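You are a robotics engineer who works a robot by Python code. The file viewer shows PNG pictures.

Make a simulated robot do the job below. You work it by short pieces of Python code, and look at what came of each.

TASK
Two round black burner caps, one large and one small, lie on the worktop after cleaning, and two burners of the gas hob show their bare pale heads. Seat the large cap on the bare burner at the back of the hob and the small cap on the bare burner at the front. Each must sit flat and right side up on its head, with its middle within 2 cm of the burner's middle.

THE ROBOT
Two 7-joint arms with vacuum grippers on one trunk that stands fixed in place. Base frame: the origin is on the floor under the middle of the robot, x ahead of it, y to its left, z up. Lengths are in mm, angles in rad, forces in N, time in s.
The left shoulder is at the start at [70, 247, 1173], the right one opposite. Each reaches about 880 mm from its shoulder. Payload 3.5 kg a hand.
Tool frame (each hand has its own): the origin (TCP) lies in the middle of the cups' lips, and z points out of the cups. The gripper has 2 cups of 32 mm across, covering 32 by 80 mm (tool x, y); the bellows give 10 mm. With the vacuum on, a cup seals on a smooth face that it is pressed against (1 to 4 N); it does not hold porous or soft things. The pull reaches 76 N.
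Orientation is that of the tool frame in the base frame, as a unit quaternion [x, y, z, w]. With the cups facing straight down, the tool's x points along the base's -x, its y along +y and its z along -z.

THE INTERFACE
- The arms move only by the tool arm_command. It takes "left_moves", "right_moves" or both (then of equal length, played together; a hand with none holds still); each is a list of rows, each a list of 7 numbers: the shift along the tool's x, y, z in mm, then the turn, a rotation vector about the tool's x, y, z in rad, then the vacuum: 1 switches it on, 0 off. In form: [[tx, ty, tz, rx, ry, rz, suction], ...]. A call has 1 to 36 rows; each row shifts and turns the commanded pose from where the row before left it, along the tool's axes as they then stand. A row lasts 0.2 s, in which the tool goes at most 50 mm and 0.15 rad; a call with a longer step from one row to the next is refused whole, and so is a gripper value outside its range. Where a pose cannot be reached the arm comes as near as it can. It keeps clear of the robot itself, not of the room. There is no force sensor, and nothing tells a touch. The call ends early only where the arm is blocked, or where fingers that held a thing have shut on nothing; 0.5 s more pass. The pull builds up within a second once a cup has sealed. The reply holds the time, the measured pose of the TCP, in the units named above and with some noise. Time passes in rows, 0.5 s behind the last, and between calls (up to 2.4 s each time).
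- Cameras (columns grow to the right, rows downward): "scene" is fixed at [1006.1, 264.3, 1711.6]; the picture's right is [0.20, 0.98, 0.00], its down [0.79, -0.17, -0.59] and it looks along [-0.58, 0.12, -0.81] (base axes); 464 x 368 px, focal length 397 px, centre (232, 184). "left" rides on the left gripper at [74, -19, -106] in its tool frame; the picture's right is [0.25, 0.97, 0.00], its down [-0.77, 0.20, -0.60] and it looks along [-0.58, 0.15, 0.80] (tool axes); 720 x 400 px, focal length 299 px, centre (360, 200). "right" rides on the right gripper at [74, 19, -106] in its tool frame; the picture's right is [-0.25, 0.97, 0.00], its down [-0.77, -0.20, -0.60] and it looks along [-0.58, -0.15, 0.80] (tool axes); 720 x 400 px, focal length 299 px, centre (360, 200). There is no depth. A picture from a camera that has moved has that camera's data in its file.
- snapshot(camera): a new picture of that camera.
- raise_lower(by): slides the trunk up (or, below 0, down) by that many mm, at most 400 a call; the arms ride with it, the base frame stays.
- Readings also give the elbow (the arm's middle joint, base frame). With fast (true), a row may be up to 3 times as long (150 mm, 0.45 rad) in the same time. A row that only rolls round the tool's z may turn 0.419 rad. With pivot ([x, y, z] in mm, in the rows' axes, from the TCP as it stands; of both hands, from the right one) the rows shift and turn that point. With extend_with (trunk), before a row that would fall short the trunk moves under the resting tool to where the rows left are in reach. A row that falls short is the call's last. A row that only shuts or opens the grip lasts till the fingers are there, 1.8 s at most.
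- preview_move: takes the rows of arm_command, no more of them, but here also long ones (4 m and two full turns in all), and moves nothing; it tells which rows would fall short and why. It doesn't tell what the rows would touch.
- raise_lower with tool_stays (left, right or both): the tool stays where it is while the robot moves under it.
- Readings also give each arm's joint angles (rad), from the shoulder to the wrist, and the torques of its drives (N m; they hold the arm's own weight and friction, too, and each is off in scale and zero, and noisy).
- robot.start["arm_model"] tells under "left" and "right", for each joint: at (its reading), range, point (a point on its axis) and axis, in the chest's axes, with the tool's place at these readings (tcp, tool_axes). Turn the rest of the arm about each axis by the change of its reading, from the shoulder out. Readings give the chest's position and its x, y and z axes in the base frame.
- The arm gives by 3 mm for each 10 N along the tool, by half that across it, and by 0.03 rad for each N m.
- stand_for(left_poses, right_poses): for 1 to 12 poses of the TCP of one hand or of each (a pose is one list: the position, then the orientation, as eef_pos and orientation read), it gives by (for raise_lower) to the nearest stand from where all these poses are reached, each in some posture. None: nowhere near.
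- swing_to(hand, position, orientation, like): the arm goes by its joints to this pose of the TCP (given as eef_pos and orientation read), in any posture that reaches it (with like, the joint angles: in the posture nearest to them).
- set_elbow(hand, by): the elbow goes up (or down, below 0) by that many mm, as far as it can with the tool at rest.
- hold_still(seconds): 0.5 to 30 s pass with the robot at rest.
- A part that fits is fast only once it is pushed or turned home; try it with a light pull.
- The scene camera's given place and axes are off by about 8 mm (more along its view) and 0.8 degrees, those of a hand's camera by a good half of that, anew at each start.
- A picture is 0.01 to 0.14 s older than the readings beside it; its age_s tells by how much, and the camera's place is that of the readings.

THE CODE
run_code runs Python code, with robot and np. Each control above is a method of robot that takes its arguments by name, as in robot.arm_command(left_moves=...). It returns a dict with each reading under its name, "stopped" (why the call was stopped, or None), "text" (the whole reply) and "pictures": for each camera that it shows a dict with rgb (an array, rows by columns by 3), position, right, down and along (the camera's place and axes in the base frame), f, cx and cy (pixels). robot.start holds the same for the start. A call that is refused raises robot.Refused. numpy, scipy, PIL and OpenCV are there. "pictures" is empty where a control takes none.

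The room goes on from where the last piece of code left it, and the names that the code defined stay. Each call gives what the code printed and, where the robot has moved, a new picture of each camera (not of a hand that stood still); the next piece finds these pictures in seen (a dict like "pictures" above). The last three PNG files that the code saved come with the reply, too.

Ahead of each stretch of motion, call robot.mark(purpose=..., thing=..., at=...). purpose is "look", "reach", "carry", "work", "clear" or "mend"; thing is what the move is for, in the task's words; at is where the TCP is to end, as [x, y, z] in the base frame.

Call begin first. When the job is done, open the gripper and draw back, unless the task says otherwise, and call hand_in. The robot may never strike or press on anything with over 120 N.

Request:
begin()

```text
The code runs in /workdir/runs/start0.
time: 0.0
left_eef_pos: [396.7, 444.8, 1148.7]
left_orientation: [0.0, 1.0, 0.0, -0.001]
left_joint angles: [2.662, -0.188, -1.04, 2.004, -0.822, -0.852, -0.284]
left_joint torques: [12.23, -3.38, -3.74, -5.97, -0.07, -0.13, 0.1]
left_elbow: [248.9, 206.2, 1483.4]
right_eef_pos: [458.0, 25.0, 1162.8]
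right_orientation: [0.0, 1.0, 0.0, -0.001]
right_joint angles: [2.494, -0.019, 1.126, 1.592, 1.075, -0.915, 0.065]
right_joint torques: [13.77, 6.23, 3.68, -5.28, 0.06, 0.12, -0.2]
right_elbow: [293.8, -214.8, 1447.3]
trunk travel left (down, up): [-669.0, 171.0]
chest position: [-0.0, 0.8, 1174.3]
chest axes: [[1.0, 0.0, -0.0001], [0.0, 1.0, -0.0001], [0.0001, 0.0001, 1.0]]
at 0 s; pictures: scene, right, left
```

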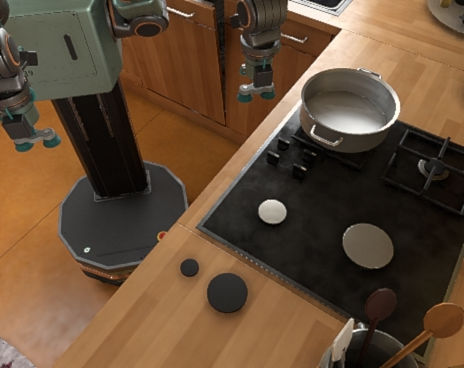

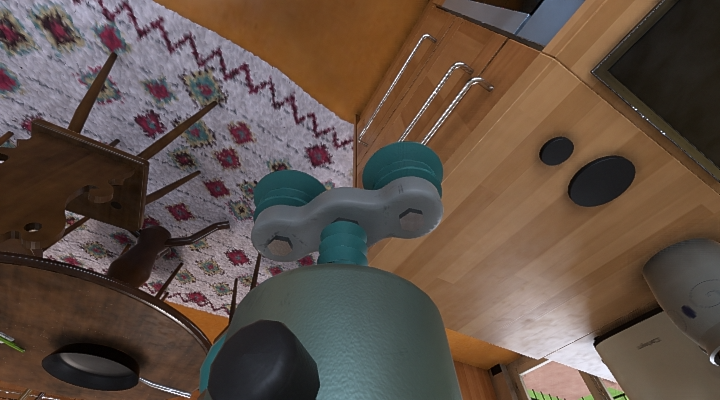

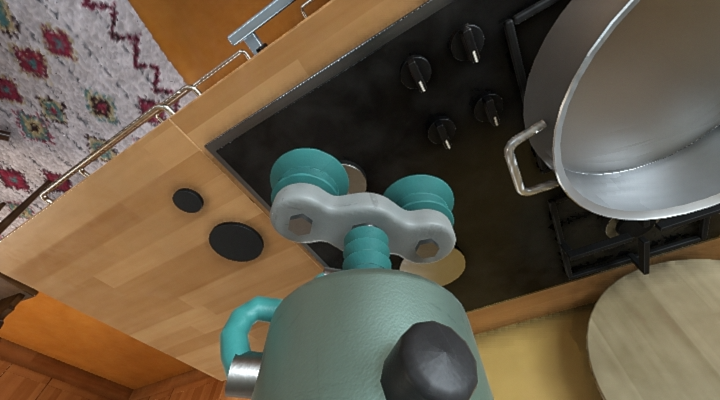

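```python
from PIL import Image
import json
s=robot.start
print(s.keys())
for k,p in s['pictures'].items():
    print(k,{a:b for a,b in p.items() if a!='rgb'})
    im=Image.fromarray(p['rgb']); 
    sc=3 if k=='scene' else 2
    im.resize((im.width*sc,im.height*sc),Image.LANCZOS).save(k+'0.png')
print(s['arm_model'])
```

```text
dict_keys(['stopped', 'text', 'time', 'left_eef_pos', 'left_orientation', 'left_joint angles', 'left_joint torques', 'left_elbow', 'right_eef_pos', 'right_orientation', 'right_joint angles', 'right_joint torques', 'right_elbow', 'trunk travel left (down, up)', 'chest position', 'chest axes', 'pictures', 'arm_model'])
scene {'position': array([1006.1,  264.3, 1711.6]), 'right': array([0.2048, 0.9788, 0.    ]), 'down': array([ 0.7916, -0.1656, -0.5882]), 'along': array([-0.5758,  0.1205, -0.8087]), 'f': 396.7, 'cx': 232.0, 'cy': 184.0, 'age_s': 0.085}
right {'position': array([ 385.3,   44.7, 1267. ]), 'right': array([ 0.2518,  0.9678, -0.0014]), 'down': array([ 0.7722, -0.2   ,  0.6033]), 'along': array([ 0.5835, -0.153 , -0.7976]), 'f': 299.0, 'cx': 360.0, 'cy': 200.0, 'age_s': 0.027}
left {'position': array([ 322.7,  425.8, 1255.5]), 'right': array([-2.534e-01,  9.674e-01,  2.000e-04]), 'down': array([0.7707, 0.2017, 0.6044]), 'along': array([ 0.5847,  0.1533, -0.7967]), 'f': 299.0, 'cx': 360.0, 'cy': 200.0, 'age_s': 0.04}
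{'left': {'at': [2.6611, -0.18815, -1.03934, 2.00294, -0.82275, -0.85242, -0.28466], 'range': [[-1.15192, 2.96706], [-0.40143, 2.56563], [-2.56563, 2.56563], [0.03491, 2.51327], [-1.46608, 1.46608], [-2.00713, 2.00713], [-3.00197, 3.00197]], 'point': [[69.9, 174.1, 0.1], [69.9, 246.6, 0.1], [118.5, 226.5, 93.5], [248.3, 206.1, 308.5], [341.1, 428.8, 217.3], [397.2, 445.2, 166.1], [397.2, 445.2, 111.1]], 'axis': [[0.0, -1.0, -0.0001], [-0.8868, -0.0001, 0.4621], [-0.454, 0.1871, -0.8711], [-0.7207, 0.4977, 0.4825], [0.6317, 0.1848, 0.7529], [0.2809, -0.9597, 0.0], [-0.0001, -0.0001, 1.0]], 'slides': [False, False, False, False, False, False, False], 'tcp': [397.2, 445.2, -23.9], 'tool_axes': [[-1.0, 0.0, -0.0001], [0.0, 1.0, 0.0001], [0.0001, 0.0001, -1.0]]}, 'right': {'at': [2.49408, -0.01937, 1.12644, 1.59209, 1.0753, -0.91385, 0.06388], 'range': [[-1.15192, 2.96706], [-0.40143, 2.56563], [-2.56563, 2.56563], [0.03491, 2.51327], [-1.46608, 1.46608], [-2.00713, 2.00713], [-3.00197, 3.00197]], 'point': [[69.9, -174.3, 0.1], [69.9, -246.8, 0.1], [134.5, -244.8, 85.5], [295.6, -211.9, 276.5], [396.4, 20.3, 226.8], [457.7, 24.2, 179.3], [457.7, 24.3, 124.3]], 'axis': [[0.0, -1.0, -0.0001], [0.7977, 0.0001, -0.6031], [0.603, 0.0192, 0.7975], [-0.7252, 0.4298, 0.5379], [-0.6099, -0.0384, -0.7915], [0.0638, -0.998, -0.0007], [-0.0006, 0.0007, -1.0]], 'slides': [False, False, False, False, False, False, False], 'tcp': [457.6, 24.4, -10.7], 'tool_axes': [[-1.0, 0.0001, 0.0006], [0.0001, 1.0, 0.0007], [-0.0006, 0.0007, -1.0]]}}
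at 0 s; pictures: scene0.png, right0.png, left0.png
```

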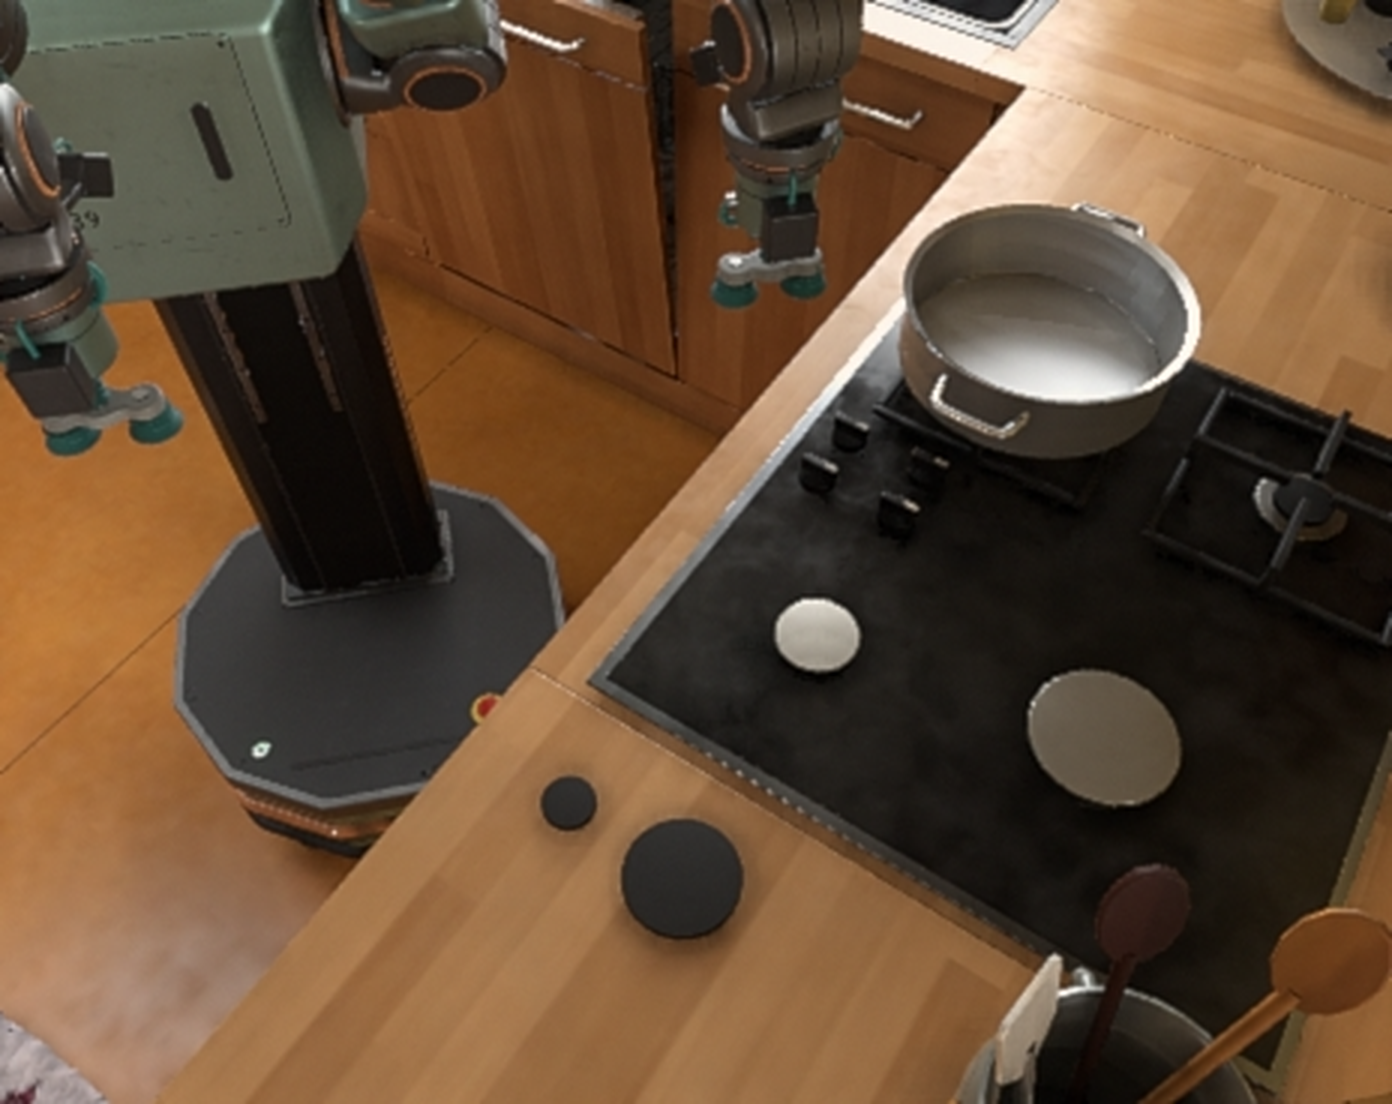

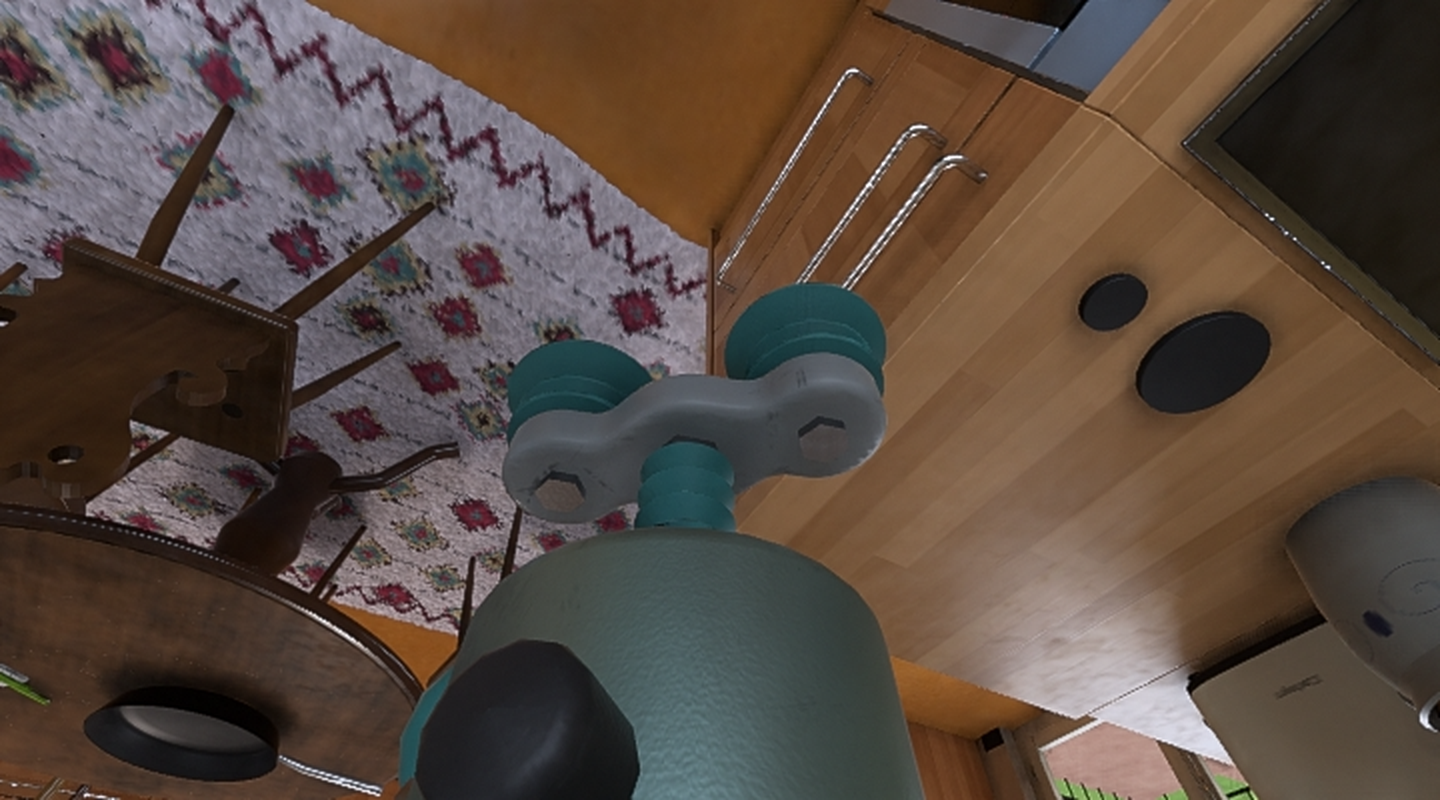

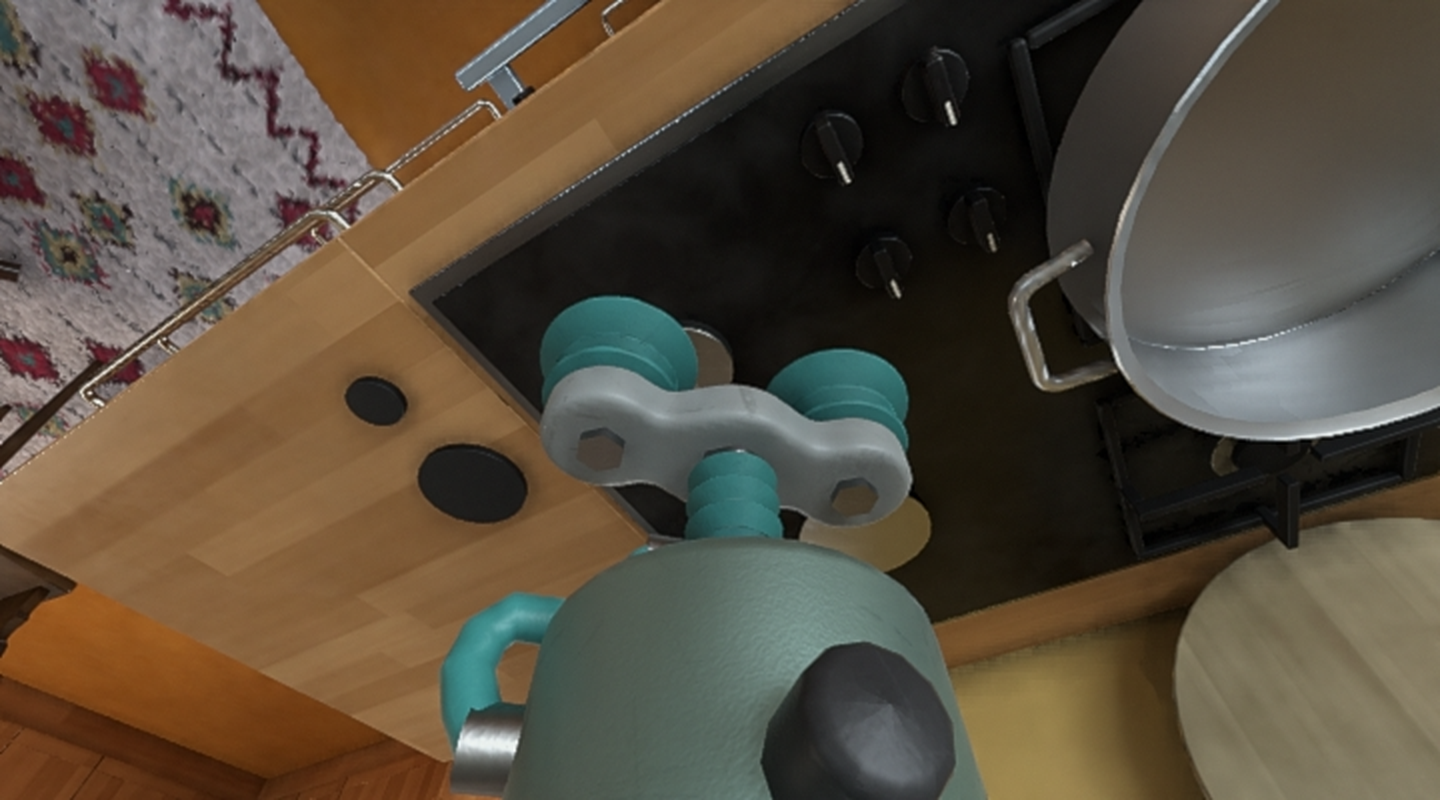

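```python
import cv2
from scipy.optimize import least_squares
from scipy.spatial.transform import Rotation as Rot
P0=s['pictures']
def ray(p,u,v):
    d=p['along']+p['right']*(u-p['cx'])/p['f']+p['down']*(v-p['cy'])/p['f']
    return np.array(p['position'],float),d/np.linalg.norm(d)
def proj(p,X):
    d=np.array(X,float)-p['position']
    return np.stack([p['cx']+p['f']*(d@p['right'])/(d@p['along']),p['cy']+p['f']*(d@p['down'])/(d@p['along'])],-1)
def tri(rs):
    A=sum(np.eye(3)-np.outer(d,d) for o,d in rs); b=sum((np.eye(3)-np.outer(d,d))@o for o,d in rs)
    X=np.linalg.solve(A,b)
    return X,[round(float(np.linalg.norm(np.cross(X-o,d))),1) for o,d in rs]
def onz(p,u,v,z):
    o,d=ray(p,u,v); return o+d*(z-o[2])/d[2]
obs={'small':{'scene':(569/3,802/3),'right':(1113/2,302/2),'left':(376/2,401/2)},
'large':{'scene':(682/3,878/3),'right':(1203/2,362/2),'left':(472/2,483/2)},
'corner':{'scene':(589/3,682/3),'right':(1183/2,144/2),'left':(410/2,292/2)},
'seam':{'scene':(532/3,668/3),'right':(1111/2,117/2),'left':(340/2,236/2)},
}
for k,o in obs.items():
    print(k,tri([ray(P0[c],*uv) for c,uv in o.items()]))
    for a,b in [('scene','right'),('scene','left'),('left','right')]:
        print('   ',a,b,tri([ray(P0[c],*o[c]) for c in (a,b)]))
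def crop(p,u,v,r,sc,name):
    im=Image.fromarray(p['rgb']).crop((int(u-r),int(v-r),int(u+r),int(v+r)))
    im=im.resize((im.width*sc,im.height*sc),Image.BICUBIC)
    if name: im.save(name)
    return im
def gam(im,g=0.55):
    return Image.fromarray((255*(np.array(im)/255.)**g).astype(np.uint8))
gam(crop(P0['right'],585,170,60,8,None)).save('a.png')
gam(crop(P0['left'],220,225,60,8,None)).save('b.png')
gam(crop(P0['scene'],290,250,120,4,None)).save('c.png')
```

```text
small (array([635.80819214, 250.18648089, 910.78716749]), [2.0, 2.8, 3.4])
    scene right (array([634.03584922, 249.25982682, 908.96152591]), [1.3, 1.3])
    scene left (array([637.38193033, 250.21444117, 912.88398183]), [2.1, 2.1])
    left right (array([636.39756996, 251.38642072, 910.06285255]), [2.9, 2.9])
large (array([705.68955938, 318.99754677, 908.75670281]), [2.3, 3.9, 3.1])
    scene right (array([704.46426307, 319.20080641, 905.61380828]), [2.3, 2.3])
    scene left (array([707.95009765, 318.11718046, 910.55072709]), [1.3, 1.3])
    left right (array([703.24464355, 319.72370618, 910.89912201]), [3.1, 3.1])
corner (array([539.93632865, 277.83192066, 908.76591869]), [0.7, 2.9, 3.3])
    scene right (array([537.9732085 , 277.44124291, 906.54806756]), [0.2, 0.2])
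    scene left (array([541.36389264, 278.61881623, 911.67556051]), [1.2, 1.2])
    left right (array([540.84701876, 278.12055963, 907.43368153]), [3.0, 3.0])
seam (array([515.26003401, 236.87954369, 904.71883105]), [1.0, 1.9, 2.1])
    scene right (array([513.94950075, 236.50342081, 903.52018428]), [0.8, 0.8])
    scene left (array([516.53093597, 236.92352286, 905.85400394]), [1.1, 1.1])
    left right (array([515.29498318, 237.50941243, 904.58292971]), [2.0, 2.0])
at 0 s; pictures: a.png, b.png, c.png
```

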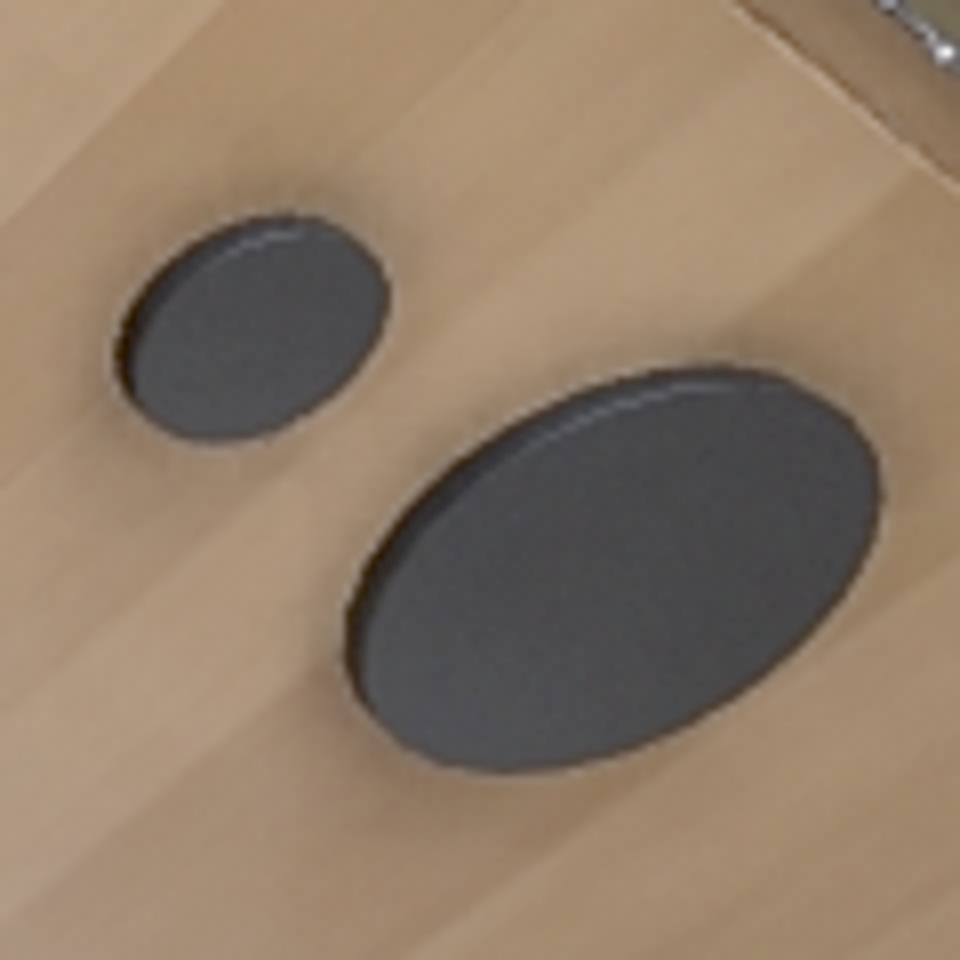

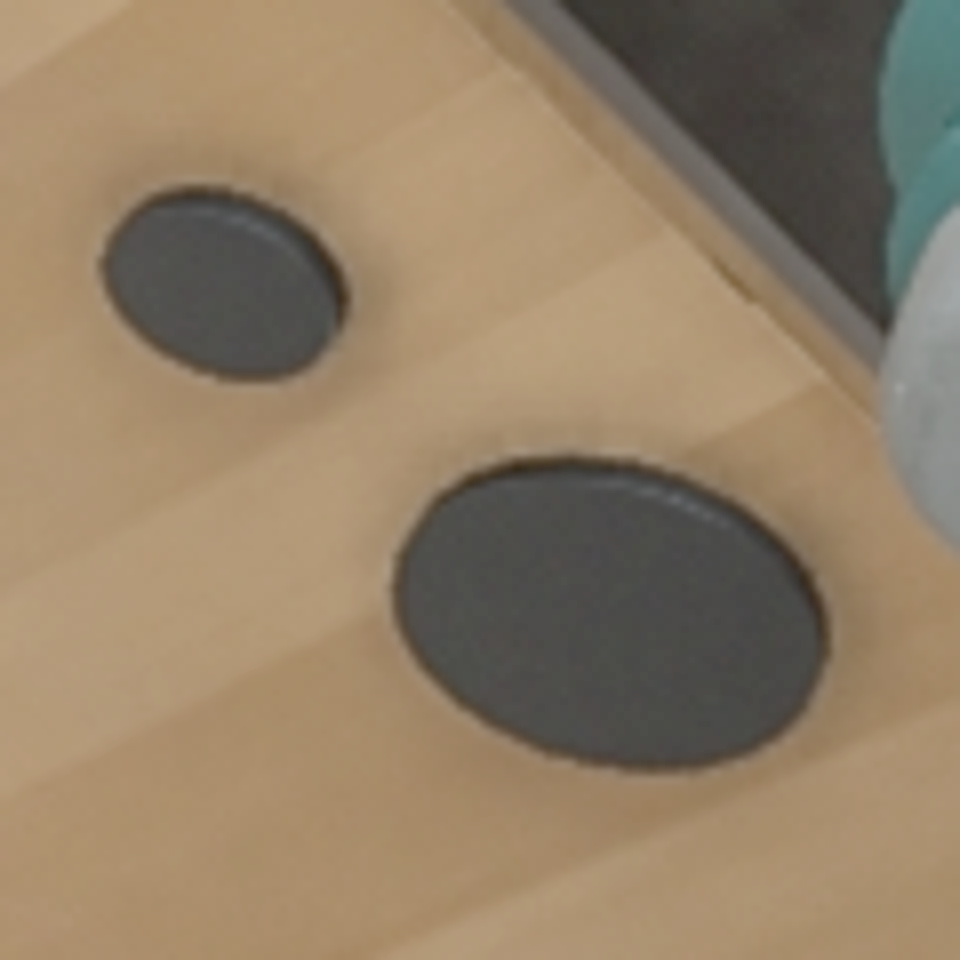

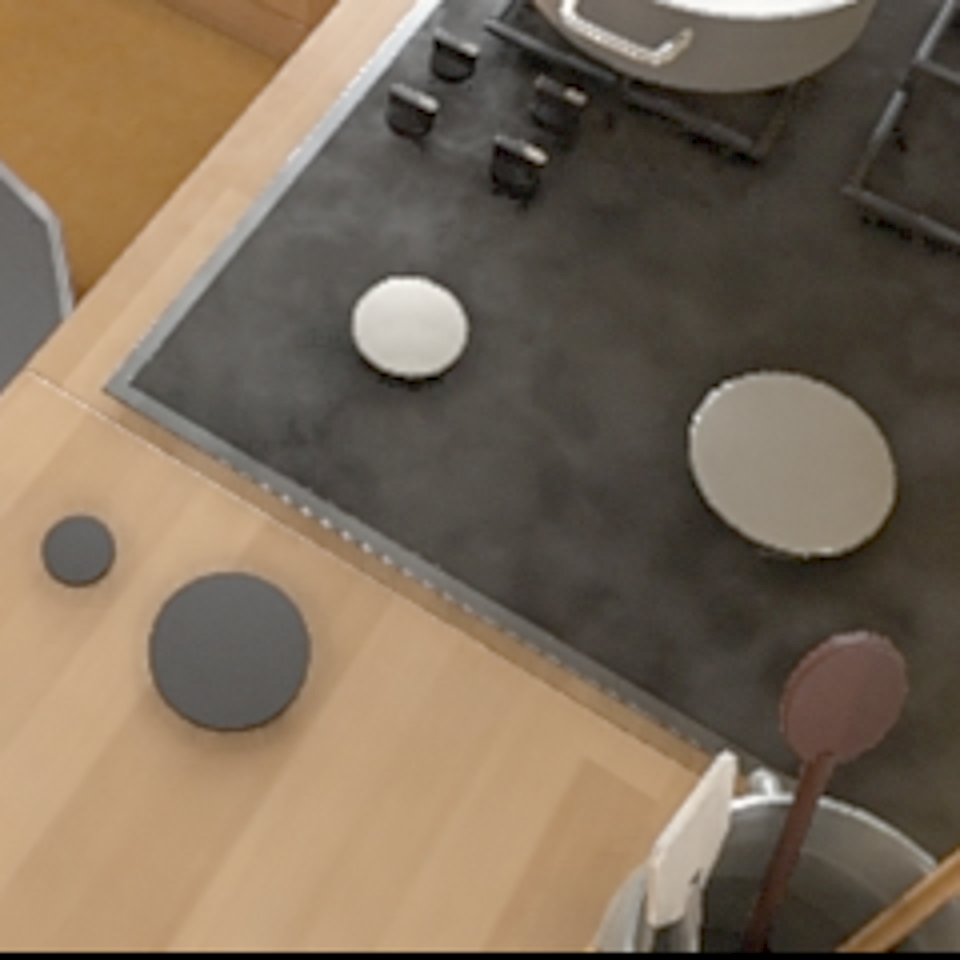

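```python
from scipy.ndimage import map_coordinates, gaussian_filter
def edge_pts(p,u,v,r0,r1,n=72,sign=1,angs=None,chan=None):
    # radial strongest edge; sign=+1: dark inside -> bright outside. pixel centres at index+0.5
    g=p['rgb'].astype(float)
    g=g.mean(2) if chan is None else g@np.array(chan,float)
    out=[]
    for a in (np.linspace(0,2*np.pi,n,endpoint=False) if angs is None else angs):
        rr=np.arange(r0,r1,0.1)
        val=map_coordinates(g,[v+rr*np.sin(a)-0.5,u+rr*np.cos(a)-0.5],order=3,mode='nearest')
        d=sign*np.gradient(gaussian_filter(val,4))
        i=np.argmax(d)
        out.append((u+rr[i]*np.cos(a),v+rr[i]*np.sin(a)))
    return np.array(out)
def circ_on_z(p,pts,z):
    X=np.array([onz(p,u,v,z)[:2] for u,v in pts])
    f=lambda q:np.linalg.norm(X-q[:2],axis=1)-q[2]
    r=least_squares(f,[*X.mean(0),20],loss='soft_l1',f_scale=0.5)
    return np.round(r.x,1),round(float(np.std(r.fun)),2)
E={}
E['small','scene']=edge_pts(P0['scene'],*obs['small']['scene'],5,14)
E['large','scene']=edge_pts(P0['scene'],*obs['large']['scene'],14,26)
E['small','right']=edge_pts(P0['right'],*obs['small']['right'],8,23)
E['large','right']=edge_pts(P0['right'],*obs['large']['right'],15,42)
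E['small','left']=edge_pts(P0['left'],*obs['small']['left'],7,21)
E['large','left']=edge_pts(P0['left'],*obs['large']['left'],12,34)
E['bs','scene']=edge_pts(P0['scene'],817/3,635/3,8,19,sign=-1)
E['bl','scene']=edge_pts(P0['scene'],1104/3,738/3,15,33,sign=-1)
for (k,c),pts in E.items():
    for z in ([909] if k in('small','large') else [910,920,930]):
        print(k,c,z,circ_on_z(P0[c],pts,z))
gam(crop(P0['left'],400,220,80,6,None)).save('b.png')
gam(crop(P0['left'],620,230,50,8,None)).save('a.png')
gam(crop(P0['scene'],425,170,38,10,None)).save('c.png')
```

```text
small scene 909 (array([635.6, 248.1,  20.9]), 0.46)
large scene 909 (array([706.8, 317.1,  43.2]), 0.42)
small right 909 (array([634.5, 250.4,  22.1]), 0.89)
large right 909 (array([703.9, 318.4,  44.8]), 1.06)
small left 909 (array([642.1, 250.8,  22.8]), 1.15)
large left 909 (array([712.9, 320.2,  45.4]), 1.29)
bs scene 910 (array([534.1, 461.4,  33.6]), 0.33)
bs scene 920 (array([540. , 458.9,  33.2]), 0.32)
bs scene 930 (array([545.9, 456.5,  32.8]), 0.32)
bl scene 910 (array([663.9, 647.9,  56.3]), 0.4)
bl scene 920 (array([668.2, 643.1,  55.6]), 0.39)
bl scene 930 (array([672.4, 638.3,  54.9]), 0.39)
at 0 s; pictures: b.png, a.png, c.png
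```

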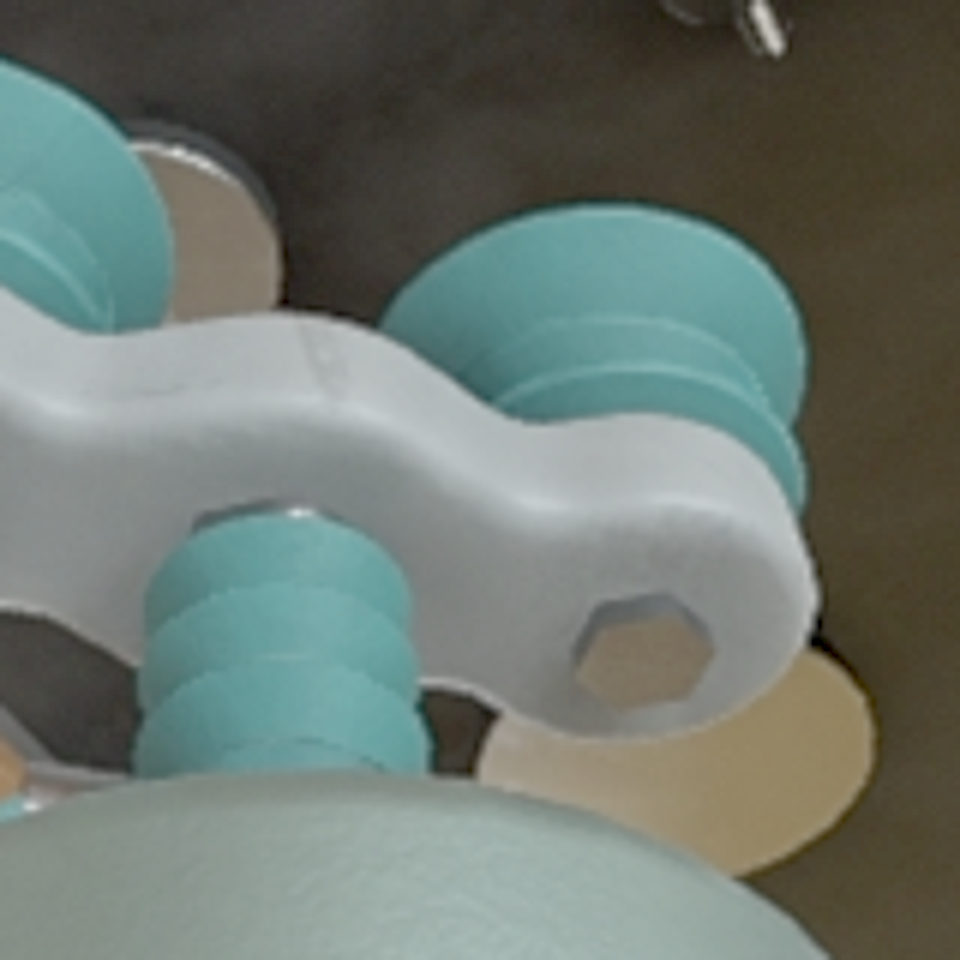

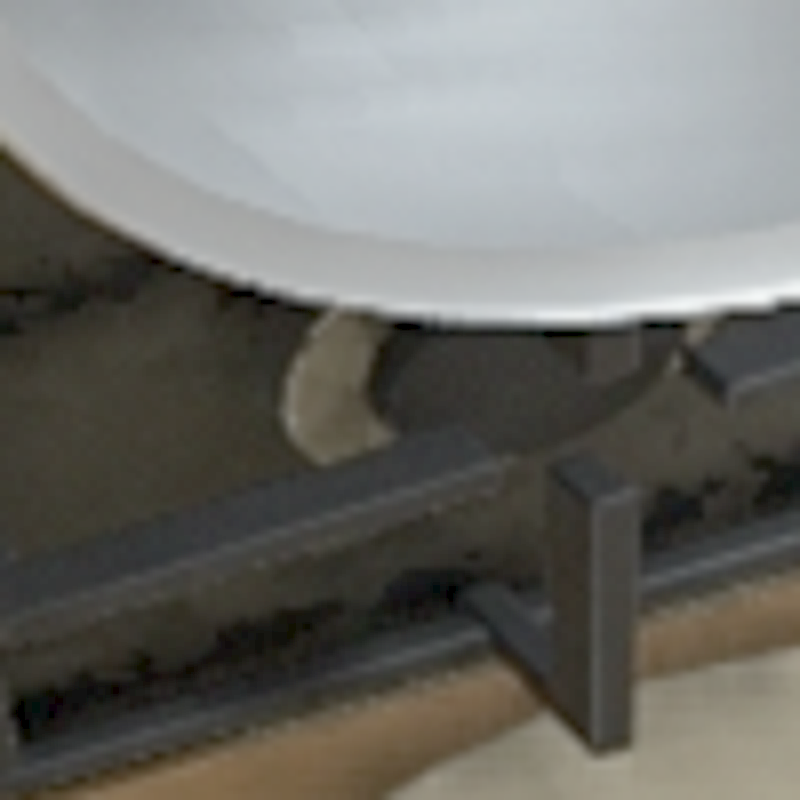

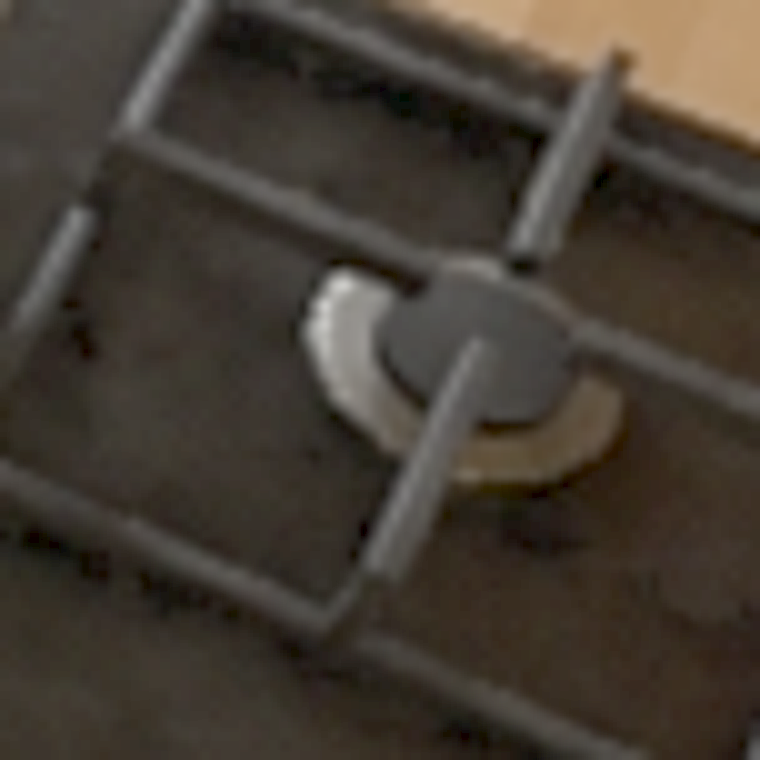

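```python
Rdown=Rot.from_quat([0,1,0,0])
def Ry(yaw): return Rot.from_euler('z',yaw)*Rdown
def pose(p,yaw): return list(map(float,p))+list(map(float,Ry(yaw).as_quat()))
m=s['arm_model']['left']; pt=np.array(m['point'])
print(np.linalg.norm(pt[3]-pt[1]),np.linalg.norm(pt[5]-pt[3]),np.linalg.norm(pt[5]-m['tcp']))
for name,p in dict(small=(636,250,911),large=(706,319,911),bs=(540,459,925),bl=(668,643,925),bl2=(648,630,925),blup=(668,643,980)).items():
    for yaw in (0,0.6,-0.98):
        try:
            r=robot.stand_for(left_poses=[pose(p,yaw)])
            print(name,yaw,r['text'])
        except Exception as e: print(name,e)
```

```text
358.57686763091675 315.62284454709544 190.0
small 0 by: 0.0
small 0.6 by: 0.0
small -0.98 by: 0.0
large 0 by: 0.0
large 0.6 by: 0.0
large -0.98 by: 0.0
bs 0 by: 0.0
bs 0.6 by: 0.0
bs -0.98 by: 0.0
bl 0 by: None
bl 0.6 by: None
bl -0.98 by: None
bl2 0 by: None
bl2 0.6 by: None
bl2 -0.98 by: None
blup 0 by: None
blup 0.6 by: None
blup -0.98 by: None
at 0 s; pictures: scene
```

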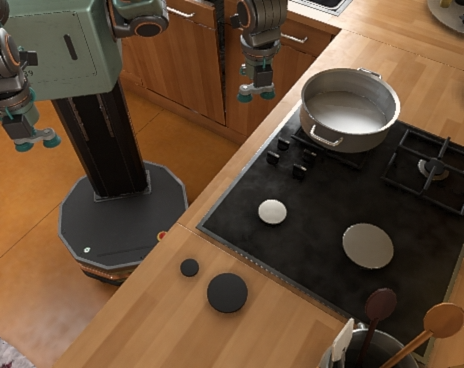

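```python
sh=np.array([70,247.4]); B=np.array([668,643.]); dr=(B-sh)/np.linalg.norm(B-sh); print(dr,np.linalg.norm(B-sh),np.arctan2(dr[1],dr[0])-np.pi/2)
for off in (26,30,34,38,42,46):
    for z in (925,970):
        p=B-off*dr
        print(off,z,robot.stand_for(left_poses=[pose((*p,z),-0.98)])['text'])
# pot handle corners, knobs
for nm,a,b in [('handle front corner',(936/3,400/3),(1016/2,298/2)),('handle back corner',(1008/3,434/3),(1044/2,384/2)),
               ('knob1',(836/3,474/3),(846/2,182/2)),('knob3',(917/3,508/3),(897/2,296/2)),('knob4',(947/3,465/3),(993/2,250/2))]:
    print(nm,tri([ray(P0['scene'],*a),ray(P0['left'],*b)]))
rim=np.array([(904,285),(925,235),(1000,205),(1080,213),(1160,255),(1198,320),(1170,378),(1080,403),(980,385),(920,335)])/3
riml=np.array([(1262,0),(1180,100),(1120,220),(1106,320),(1140,395),(1280,442),(1400,420)])/2
for z in (1020,1040,1060,1080): print(z,circ_on_z(P0['scene'],rim,z),circ_on_z(P0['left'],riml,z))
for nm,uv in dict(red=(381,290),wood=(440,305),spat=(352,319),jar=(367,330)).items():
    print(nm,[np.round(onz(P0['scene'],*uv,z)) for z in (1050,1150,1250)])
```

```text
[0.83401904 0.55173567] 717.0100138770728 -0.9863524270855453
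26 925 by: None
26 970 by: None
30 925 by: None
30 970 by: None
34 925 by: None
34 970 by: None
38 925 by: None
38 970 by: None
42 925 by: None
42 970 by: None
46 925 by: None
46 970 by: None
handle front corner (array([ 408.19136967,  582.59489328, 1020.97445771]), [0.8, 0.8])
handle back corner (array([ 449.46685666,  627.63177924, 1014.53175213]), [2.0, 2.0])
knob1 (array([400.45909932, 512.79627083, 939.10582872]), [1.2, 1.2])
knob3 (array([452.62353   , 565.50574602, 943.56469031]), [0.2, 0.2])
knob4 (array([413.47776287, 604.77087527, 943.26220139]), [0.2, 0.2])
1020 (array([313.6, 715.5, 123.3]), 1.75) (array([325.2, 724. , 127.4]), 0.42)
1040 (array([333.6, 702.4, 119.7]), 1.69) (array([325. , 698.7, 116.6]), 0.38)
1060 (array([353.6, 689.4, 116.2]), 1.64) (array([324.8, 673.4, 105.8]), 0.34)
1080 (array([373.6, 676.3, 112.6]), 1.58) (array([324.6, 648.1,  94.9]), 0.31)
red [array([ 809.,  568., 1050.]), array([ 839.,  522., 1150.]), array([ 869.,  476., 1250.])]
wood [array([ 854.,  655., 1050.]), array([ 877.,  596., 1150.]), array([ 900.,  537., 1250.])]
spat [array([ 846.,  501., 1050.]), array([ 870.,  465., 1150.]), array([ 894.,  429., 1250.])]
jar [array([ 867.,  518., 1050.]), array([ 888.,  479., 1150.]), array([ 909.,  441., 1250.])]
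at 0 s; pictures: scene
```

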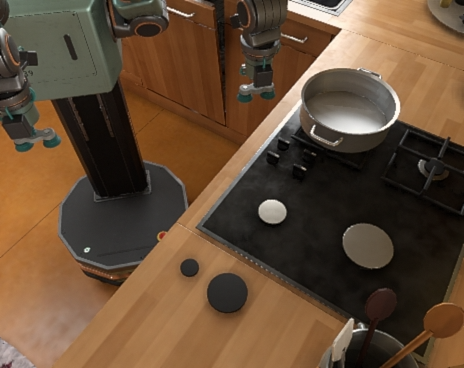

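```python
def FK(q,hand='left',full=False):
    m=s['arm_model'][hand]
    R=np.eye(3); t=np.zeros(3); pts=[]
    for i in range(7):
        a=np.array(m['axis'][i]); a=a/np.linalg.norm(a); p=np.array(m['point'][i])
        pts.append(R@p+t)
        Ri=Rot.from_rotvec(a*(q[i]-m['at'][i])).as_matrix()
        t=R@(p-Ri@p)+t; R=R@Ri
    T=R@np.array(m['tcp'])+t; A=R@np.array(m['tool_axes']).T
    return (T,A,np.array(pts)) if full else (T,A)
rng=np.array(m['range'])
def IK(p,Rm,q0,chest=np.array([0,0.8,1174.3]),margin=0.0):
    def f(q):
        T,A=FK(q)
        return np.r_[T+chest-p,1000*Rot.from_matrix(A@Rm.T).as_rotvec(),0.05*(q-q0)]
    r=least_squares(f,np.clip(q0,rng[:,0]+margin+1e-3,rng[:,1]-margin-1e-3),bounds=(rng[:,0]+margin,rng[:,1]-margin))
    return r.x,np.linalg.norm(r.fun[:3]),np.linalg.norm(r.fun[3:6])/1000
rs=np.random.RandomState(0)
for off in (0,30,42,50,70):
    p=np.r_[B-off*dr,925]
    res=[IK(p,Ry(-0.98).as_matrix(),np.array(m['at']))]+[IK(p,Ry(-0.98).as_matrix(),rs.uniform(rng[:,0],rng[:,1])) for _ in range(8)]
    print(off,'from here',np.round(res[0][0],2),round(res[0][1],1),round(res[0][2],3))
    res.sort(key=lambda r:r[1]+1000*r[2])
    for r in res[:3]: print('    ',np.round(r[0],2),round(r[1],1),round(r[2],3))
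for off in (50,60,70,80,100):
    print(off,[robot.stand_for(left_poses=[pose((*(B-off*dr),925),y)])['text'] for y in (-0.98,0,0.58)])
```

```text
0 from here [ 1.58  0.58 -0.    0.18  0.   -1.39 -1.56] 24.9 0.005
     [ 1.58  0.58 -0.    0.18  0.   -1.39 -1.56] 24.9 0.005
     [ 1.58  0.58 -0.    0.18  0.   -1.39 -1.56] 24.9 0.005
     [ 1.58  0.58 -0.    0.18  0.   -1.39 -1.56] 24.9 0.005
30 from here [ 1.66  0.6  -0.12  0.34 -0.24 -1.3  -1.35] 0.0 0.0
     [ 1.68  0.57 -0.01  0.37  0.18 -1.29 -1.72] 0.0 0.0
     [ 1.7   0.58 -0.08  0.4  -0.04 -1.28 -1.53] 0.0 0.0
     [ 1.69  0.59 -0.1   0.38 -0.11 -1.28 -1.47] 0.0 0.0
42 from here [ 1.76  0.59 -0.27  0.5  -0.47 -1.19 -1.17] 0.0 0.0
     [ 1.81  0.57 -0.2   0.6  -0.16 -1.17 -1.43] 0.0 0.0
     [ 1.77  0.57  0.04  0.53  0.4  -1.18 -1.91] 0.0 0.0
     [ 1.76  0.59 -0.27  0.5  -0.47 -1.19 -1.17] 0.0 0.0
50 from here [ 1.8   0.57 -0.36  0.58 -0.57 -1.13 -1.09] 0.0 0.0
     [ 1.49  0.67 -0.06  0.03 -0.82 -1.43 -0.83] 0.0 0.0
     [ 1.8   0.57 -0.36  0.58 -0.57 -1.13 -1.09] 0.0 0.0
     [ 1.55  0.66 -0.14  0.12 -0.85 -1.36 -0.8 ] 0.0 0.0
70 from here [ 1.87  0.51 -0.55  0.74 -0.75 -0.98 -0.96] 0.0 0.0
     [ 1.94  0.51 -0.4   0.86 -0.39 -1.01 -1.26] 0.0 0.0
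     [ 1.87  0.51 -0.55  0.74 -0.75 -0.98 -0.96] 0.0 0.0
     [ 1.09  0.53 -2.57  0.66  0.92  1.94  2.33] 1.7 0.0
50 ['by: None', 'by: None', 'by: None']
60 ['by: -100.0', 'by: -100.0', 'by: -100.0']
70 ['by: 0.0', 'by: 0.0', 'by: 0.0']
80 ['by: 0.0', 'by: 0.0', 'by: 0.0']
100 ['by: 0.0', 'by: 0.0', 'by: 0.0']
at 0 s; pictures: scene
```

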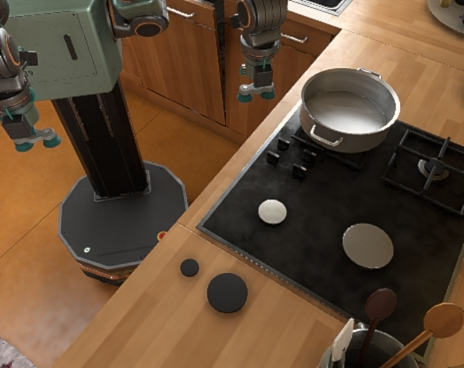

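```python
def row_between(p0,R0,p1,R1,suc):
    return list(map(float,np.r_[R0.inv().apply(np.array(p1,float)-p0),(R0.inv()*R1).as_rotvec(),suc]))
p0=np.array(s['left_eef_pos']); R0=Rot.from_quat(s['left_orientation'])
for off in (0,30,42,50):
    p1=np.r_[B-off*dr,925]
    r=robot.preview_move(left_moves=[row_between(p0,R0,p1,Ry(-0.98),0)])
    print(off,r['text'])
```

```text
0 left hand would fall short: row 1 (row 1: the arm is stretched; short by 33.0 mm and 0.07 rad; no clear posture reaches the last pose from here; it does with the tool turned by [0.297, -0.436, 0.0] rad about the base axes; with extend_with the robot looks for a place from which the rows are in reach)
30 every row is in reach
42 every row is in reach
50 every row is in reach
at 0 s; pictures: scene
```

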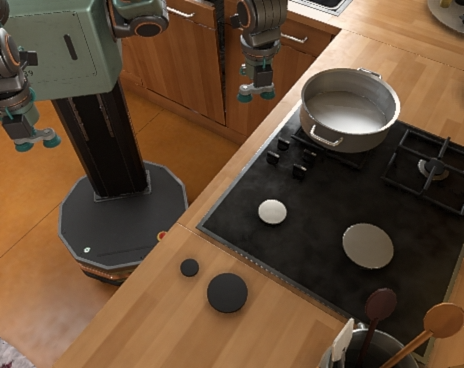

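```python
from PIL import ImageDraw
def circle(c,r,n=72,R=np.eye(3)):
    a=np.linspace(0,2*np.pi,n,endpoint=False)
    return np.array(c,float)+ (np.c_[r*np.cos(a),r*np.sin(a),0*a])@R.T
def overlay(p,box,sc,curves=(),points=(),name='o.png',g=0.6):
    im=gam(Image.fromarray(p['rgb']).crop(box).resize(((box[2]-box[0])*sc,(box[3]-box[1])*sc),Image.BICUBIC),g)
    d=ImageDraw.Draw(im)
    for uv,col in curves:
        uv=(np.array(uv)-box[:2])*sc
        d.line([tuple(x) for x in uv]+[tuple(uv[0])],fill=col,width=1)
    for uv,col in points:
        for x in (np.array(uv)-box[:2])*sc: d.ellipse([x[0]-1.5,x[1]-1.5,x[0]+1.5,x[1]+1.5],fill=col)
    im.save(name)
def toolcam(p,r,hand):
    R=Rot.from_quat(r[hand+'_orientation']).inv(); t=np.array(r[hand+'_eef_pos'])
    q=dict(p); q['position']=R.apply(p['position']-t)
    for k in('right','down','along'): q[k]=R.apply(p[k])
    return q
TC={h:toolcam(P0[h],s,h) for h in('left','right')}
for h in TC: print({k:np.round(v,4) for k,v in TC[h].items() if k!='rgb'})
teal=[-1,0.5,0.5]
lip={}
lip['left',-24]=edge_pts(P0['left'],310,183,22,48,sign=-1,angs=np.radians(np.arange(175,365,5)),chan=teal)
lip['left',24]=edge_pts(P0['left'],419,203,20,45,sign=-1,angs=np.radians(np.arange(200,355,5)),chan=teal)
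lip['right',-24]=edge_pts(P0['right'],290,200,20,46,sign=-1,angs=np.radians(np.arange(185,335,5)),chan=teal)
lip['right',24]=edge_pts(P0['right'],403,177,22,50,sign=-1,angs=np.radians(np.arange(175,360,5)),chan=teal)
for h in TC:
    overlay(P0[h],(240,130,470,290),5,[(proj(TC[h],circle((0,y,0),16)),'red') for y in(-24,24)],[(lip[h,y],'yellow') for y in(-24,24)],name=h+'_lip.png')
```

```text
{'position': array([  74.2135,  -19.    , -106.6518]), 'right': array([2.534e-01, 9.674e-01, 3.000e-04]), 'down': array([-0.7695,  0.2017, -0.6059]), 'along': array([-0.5863,  0.1533,  0.7955]), 'f': np.float64(299.0), 'cx': np.float64(360.0), 'cy': np.float64(200.0), 'age_s': np.float64(0.04)}
{'position': array([  72.9083,   19.7   , -104.0544]), 'right': array([-2.518e-01,  9.678e-01,  9.000e-04]), 'down': array([-0.771 , -0.2   , -0.6048]), 'along': array([-0.5851, -0.153 ,  0.7964]), 'f': np.float64(299.0), 'cx': np.float64(360.0), 'cy': np.float64(200.0), 'age_s': np.float64(0.027)}
at 0 s; pictures: left_lip.png, right_lip.png
```

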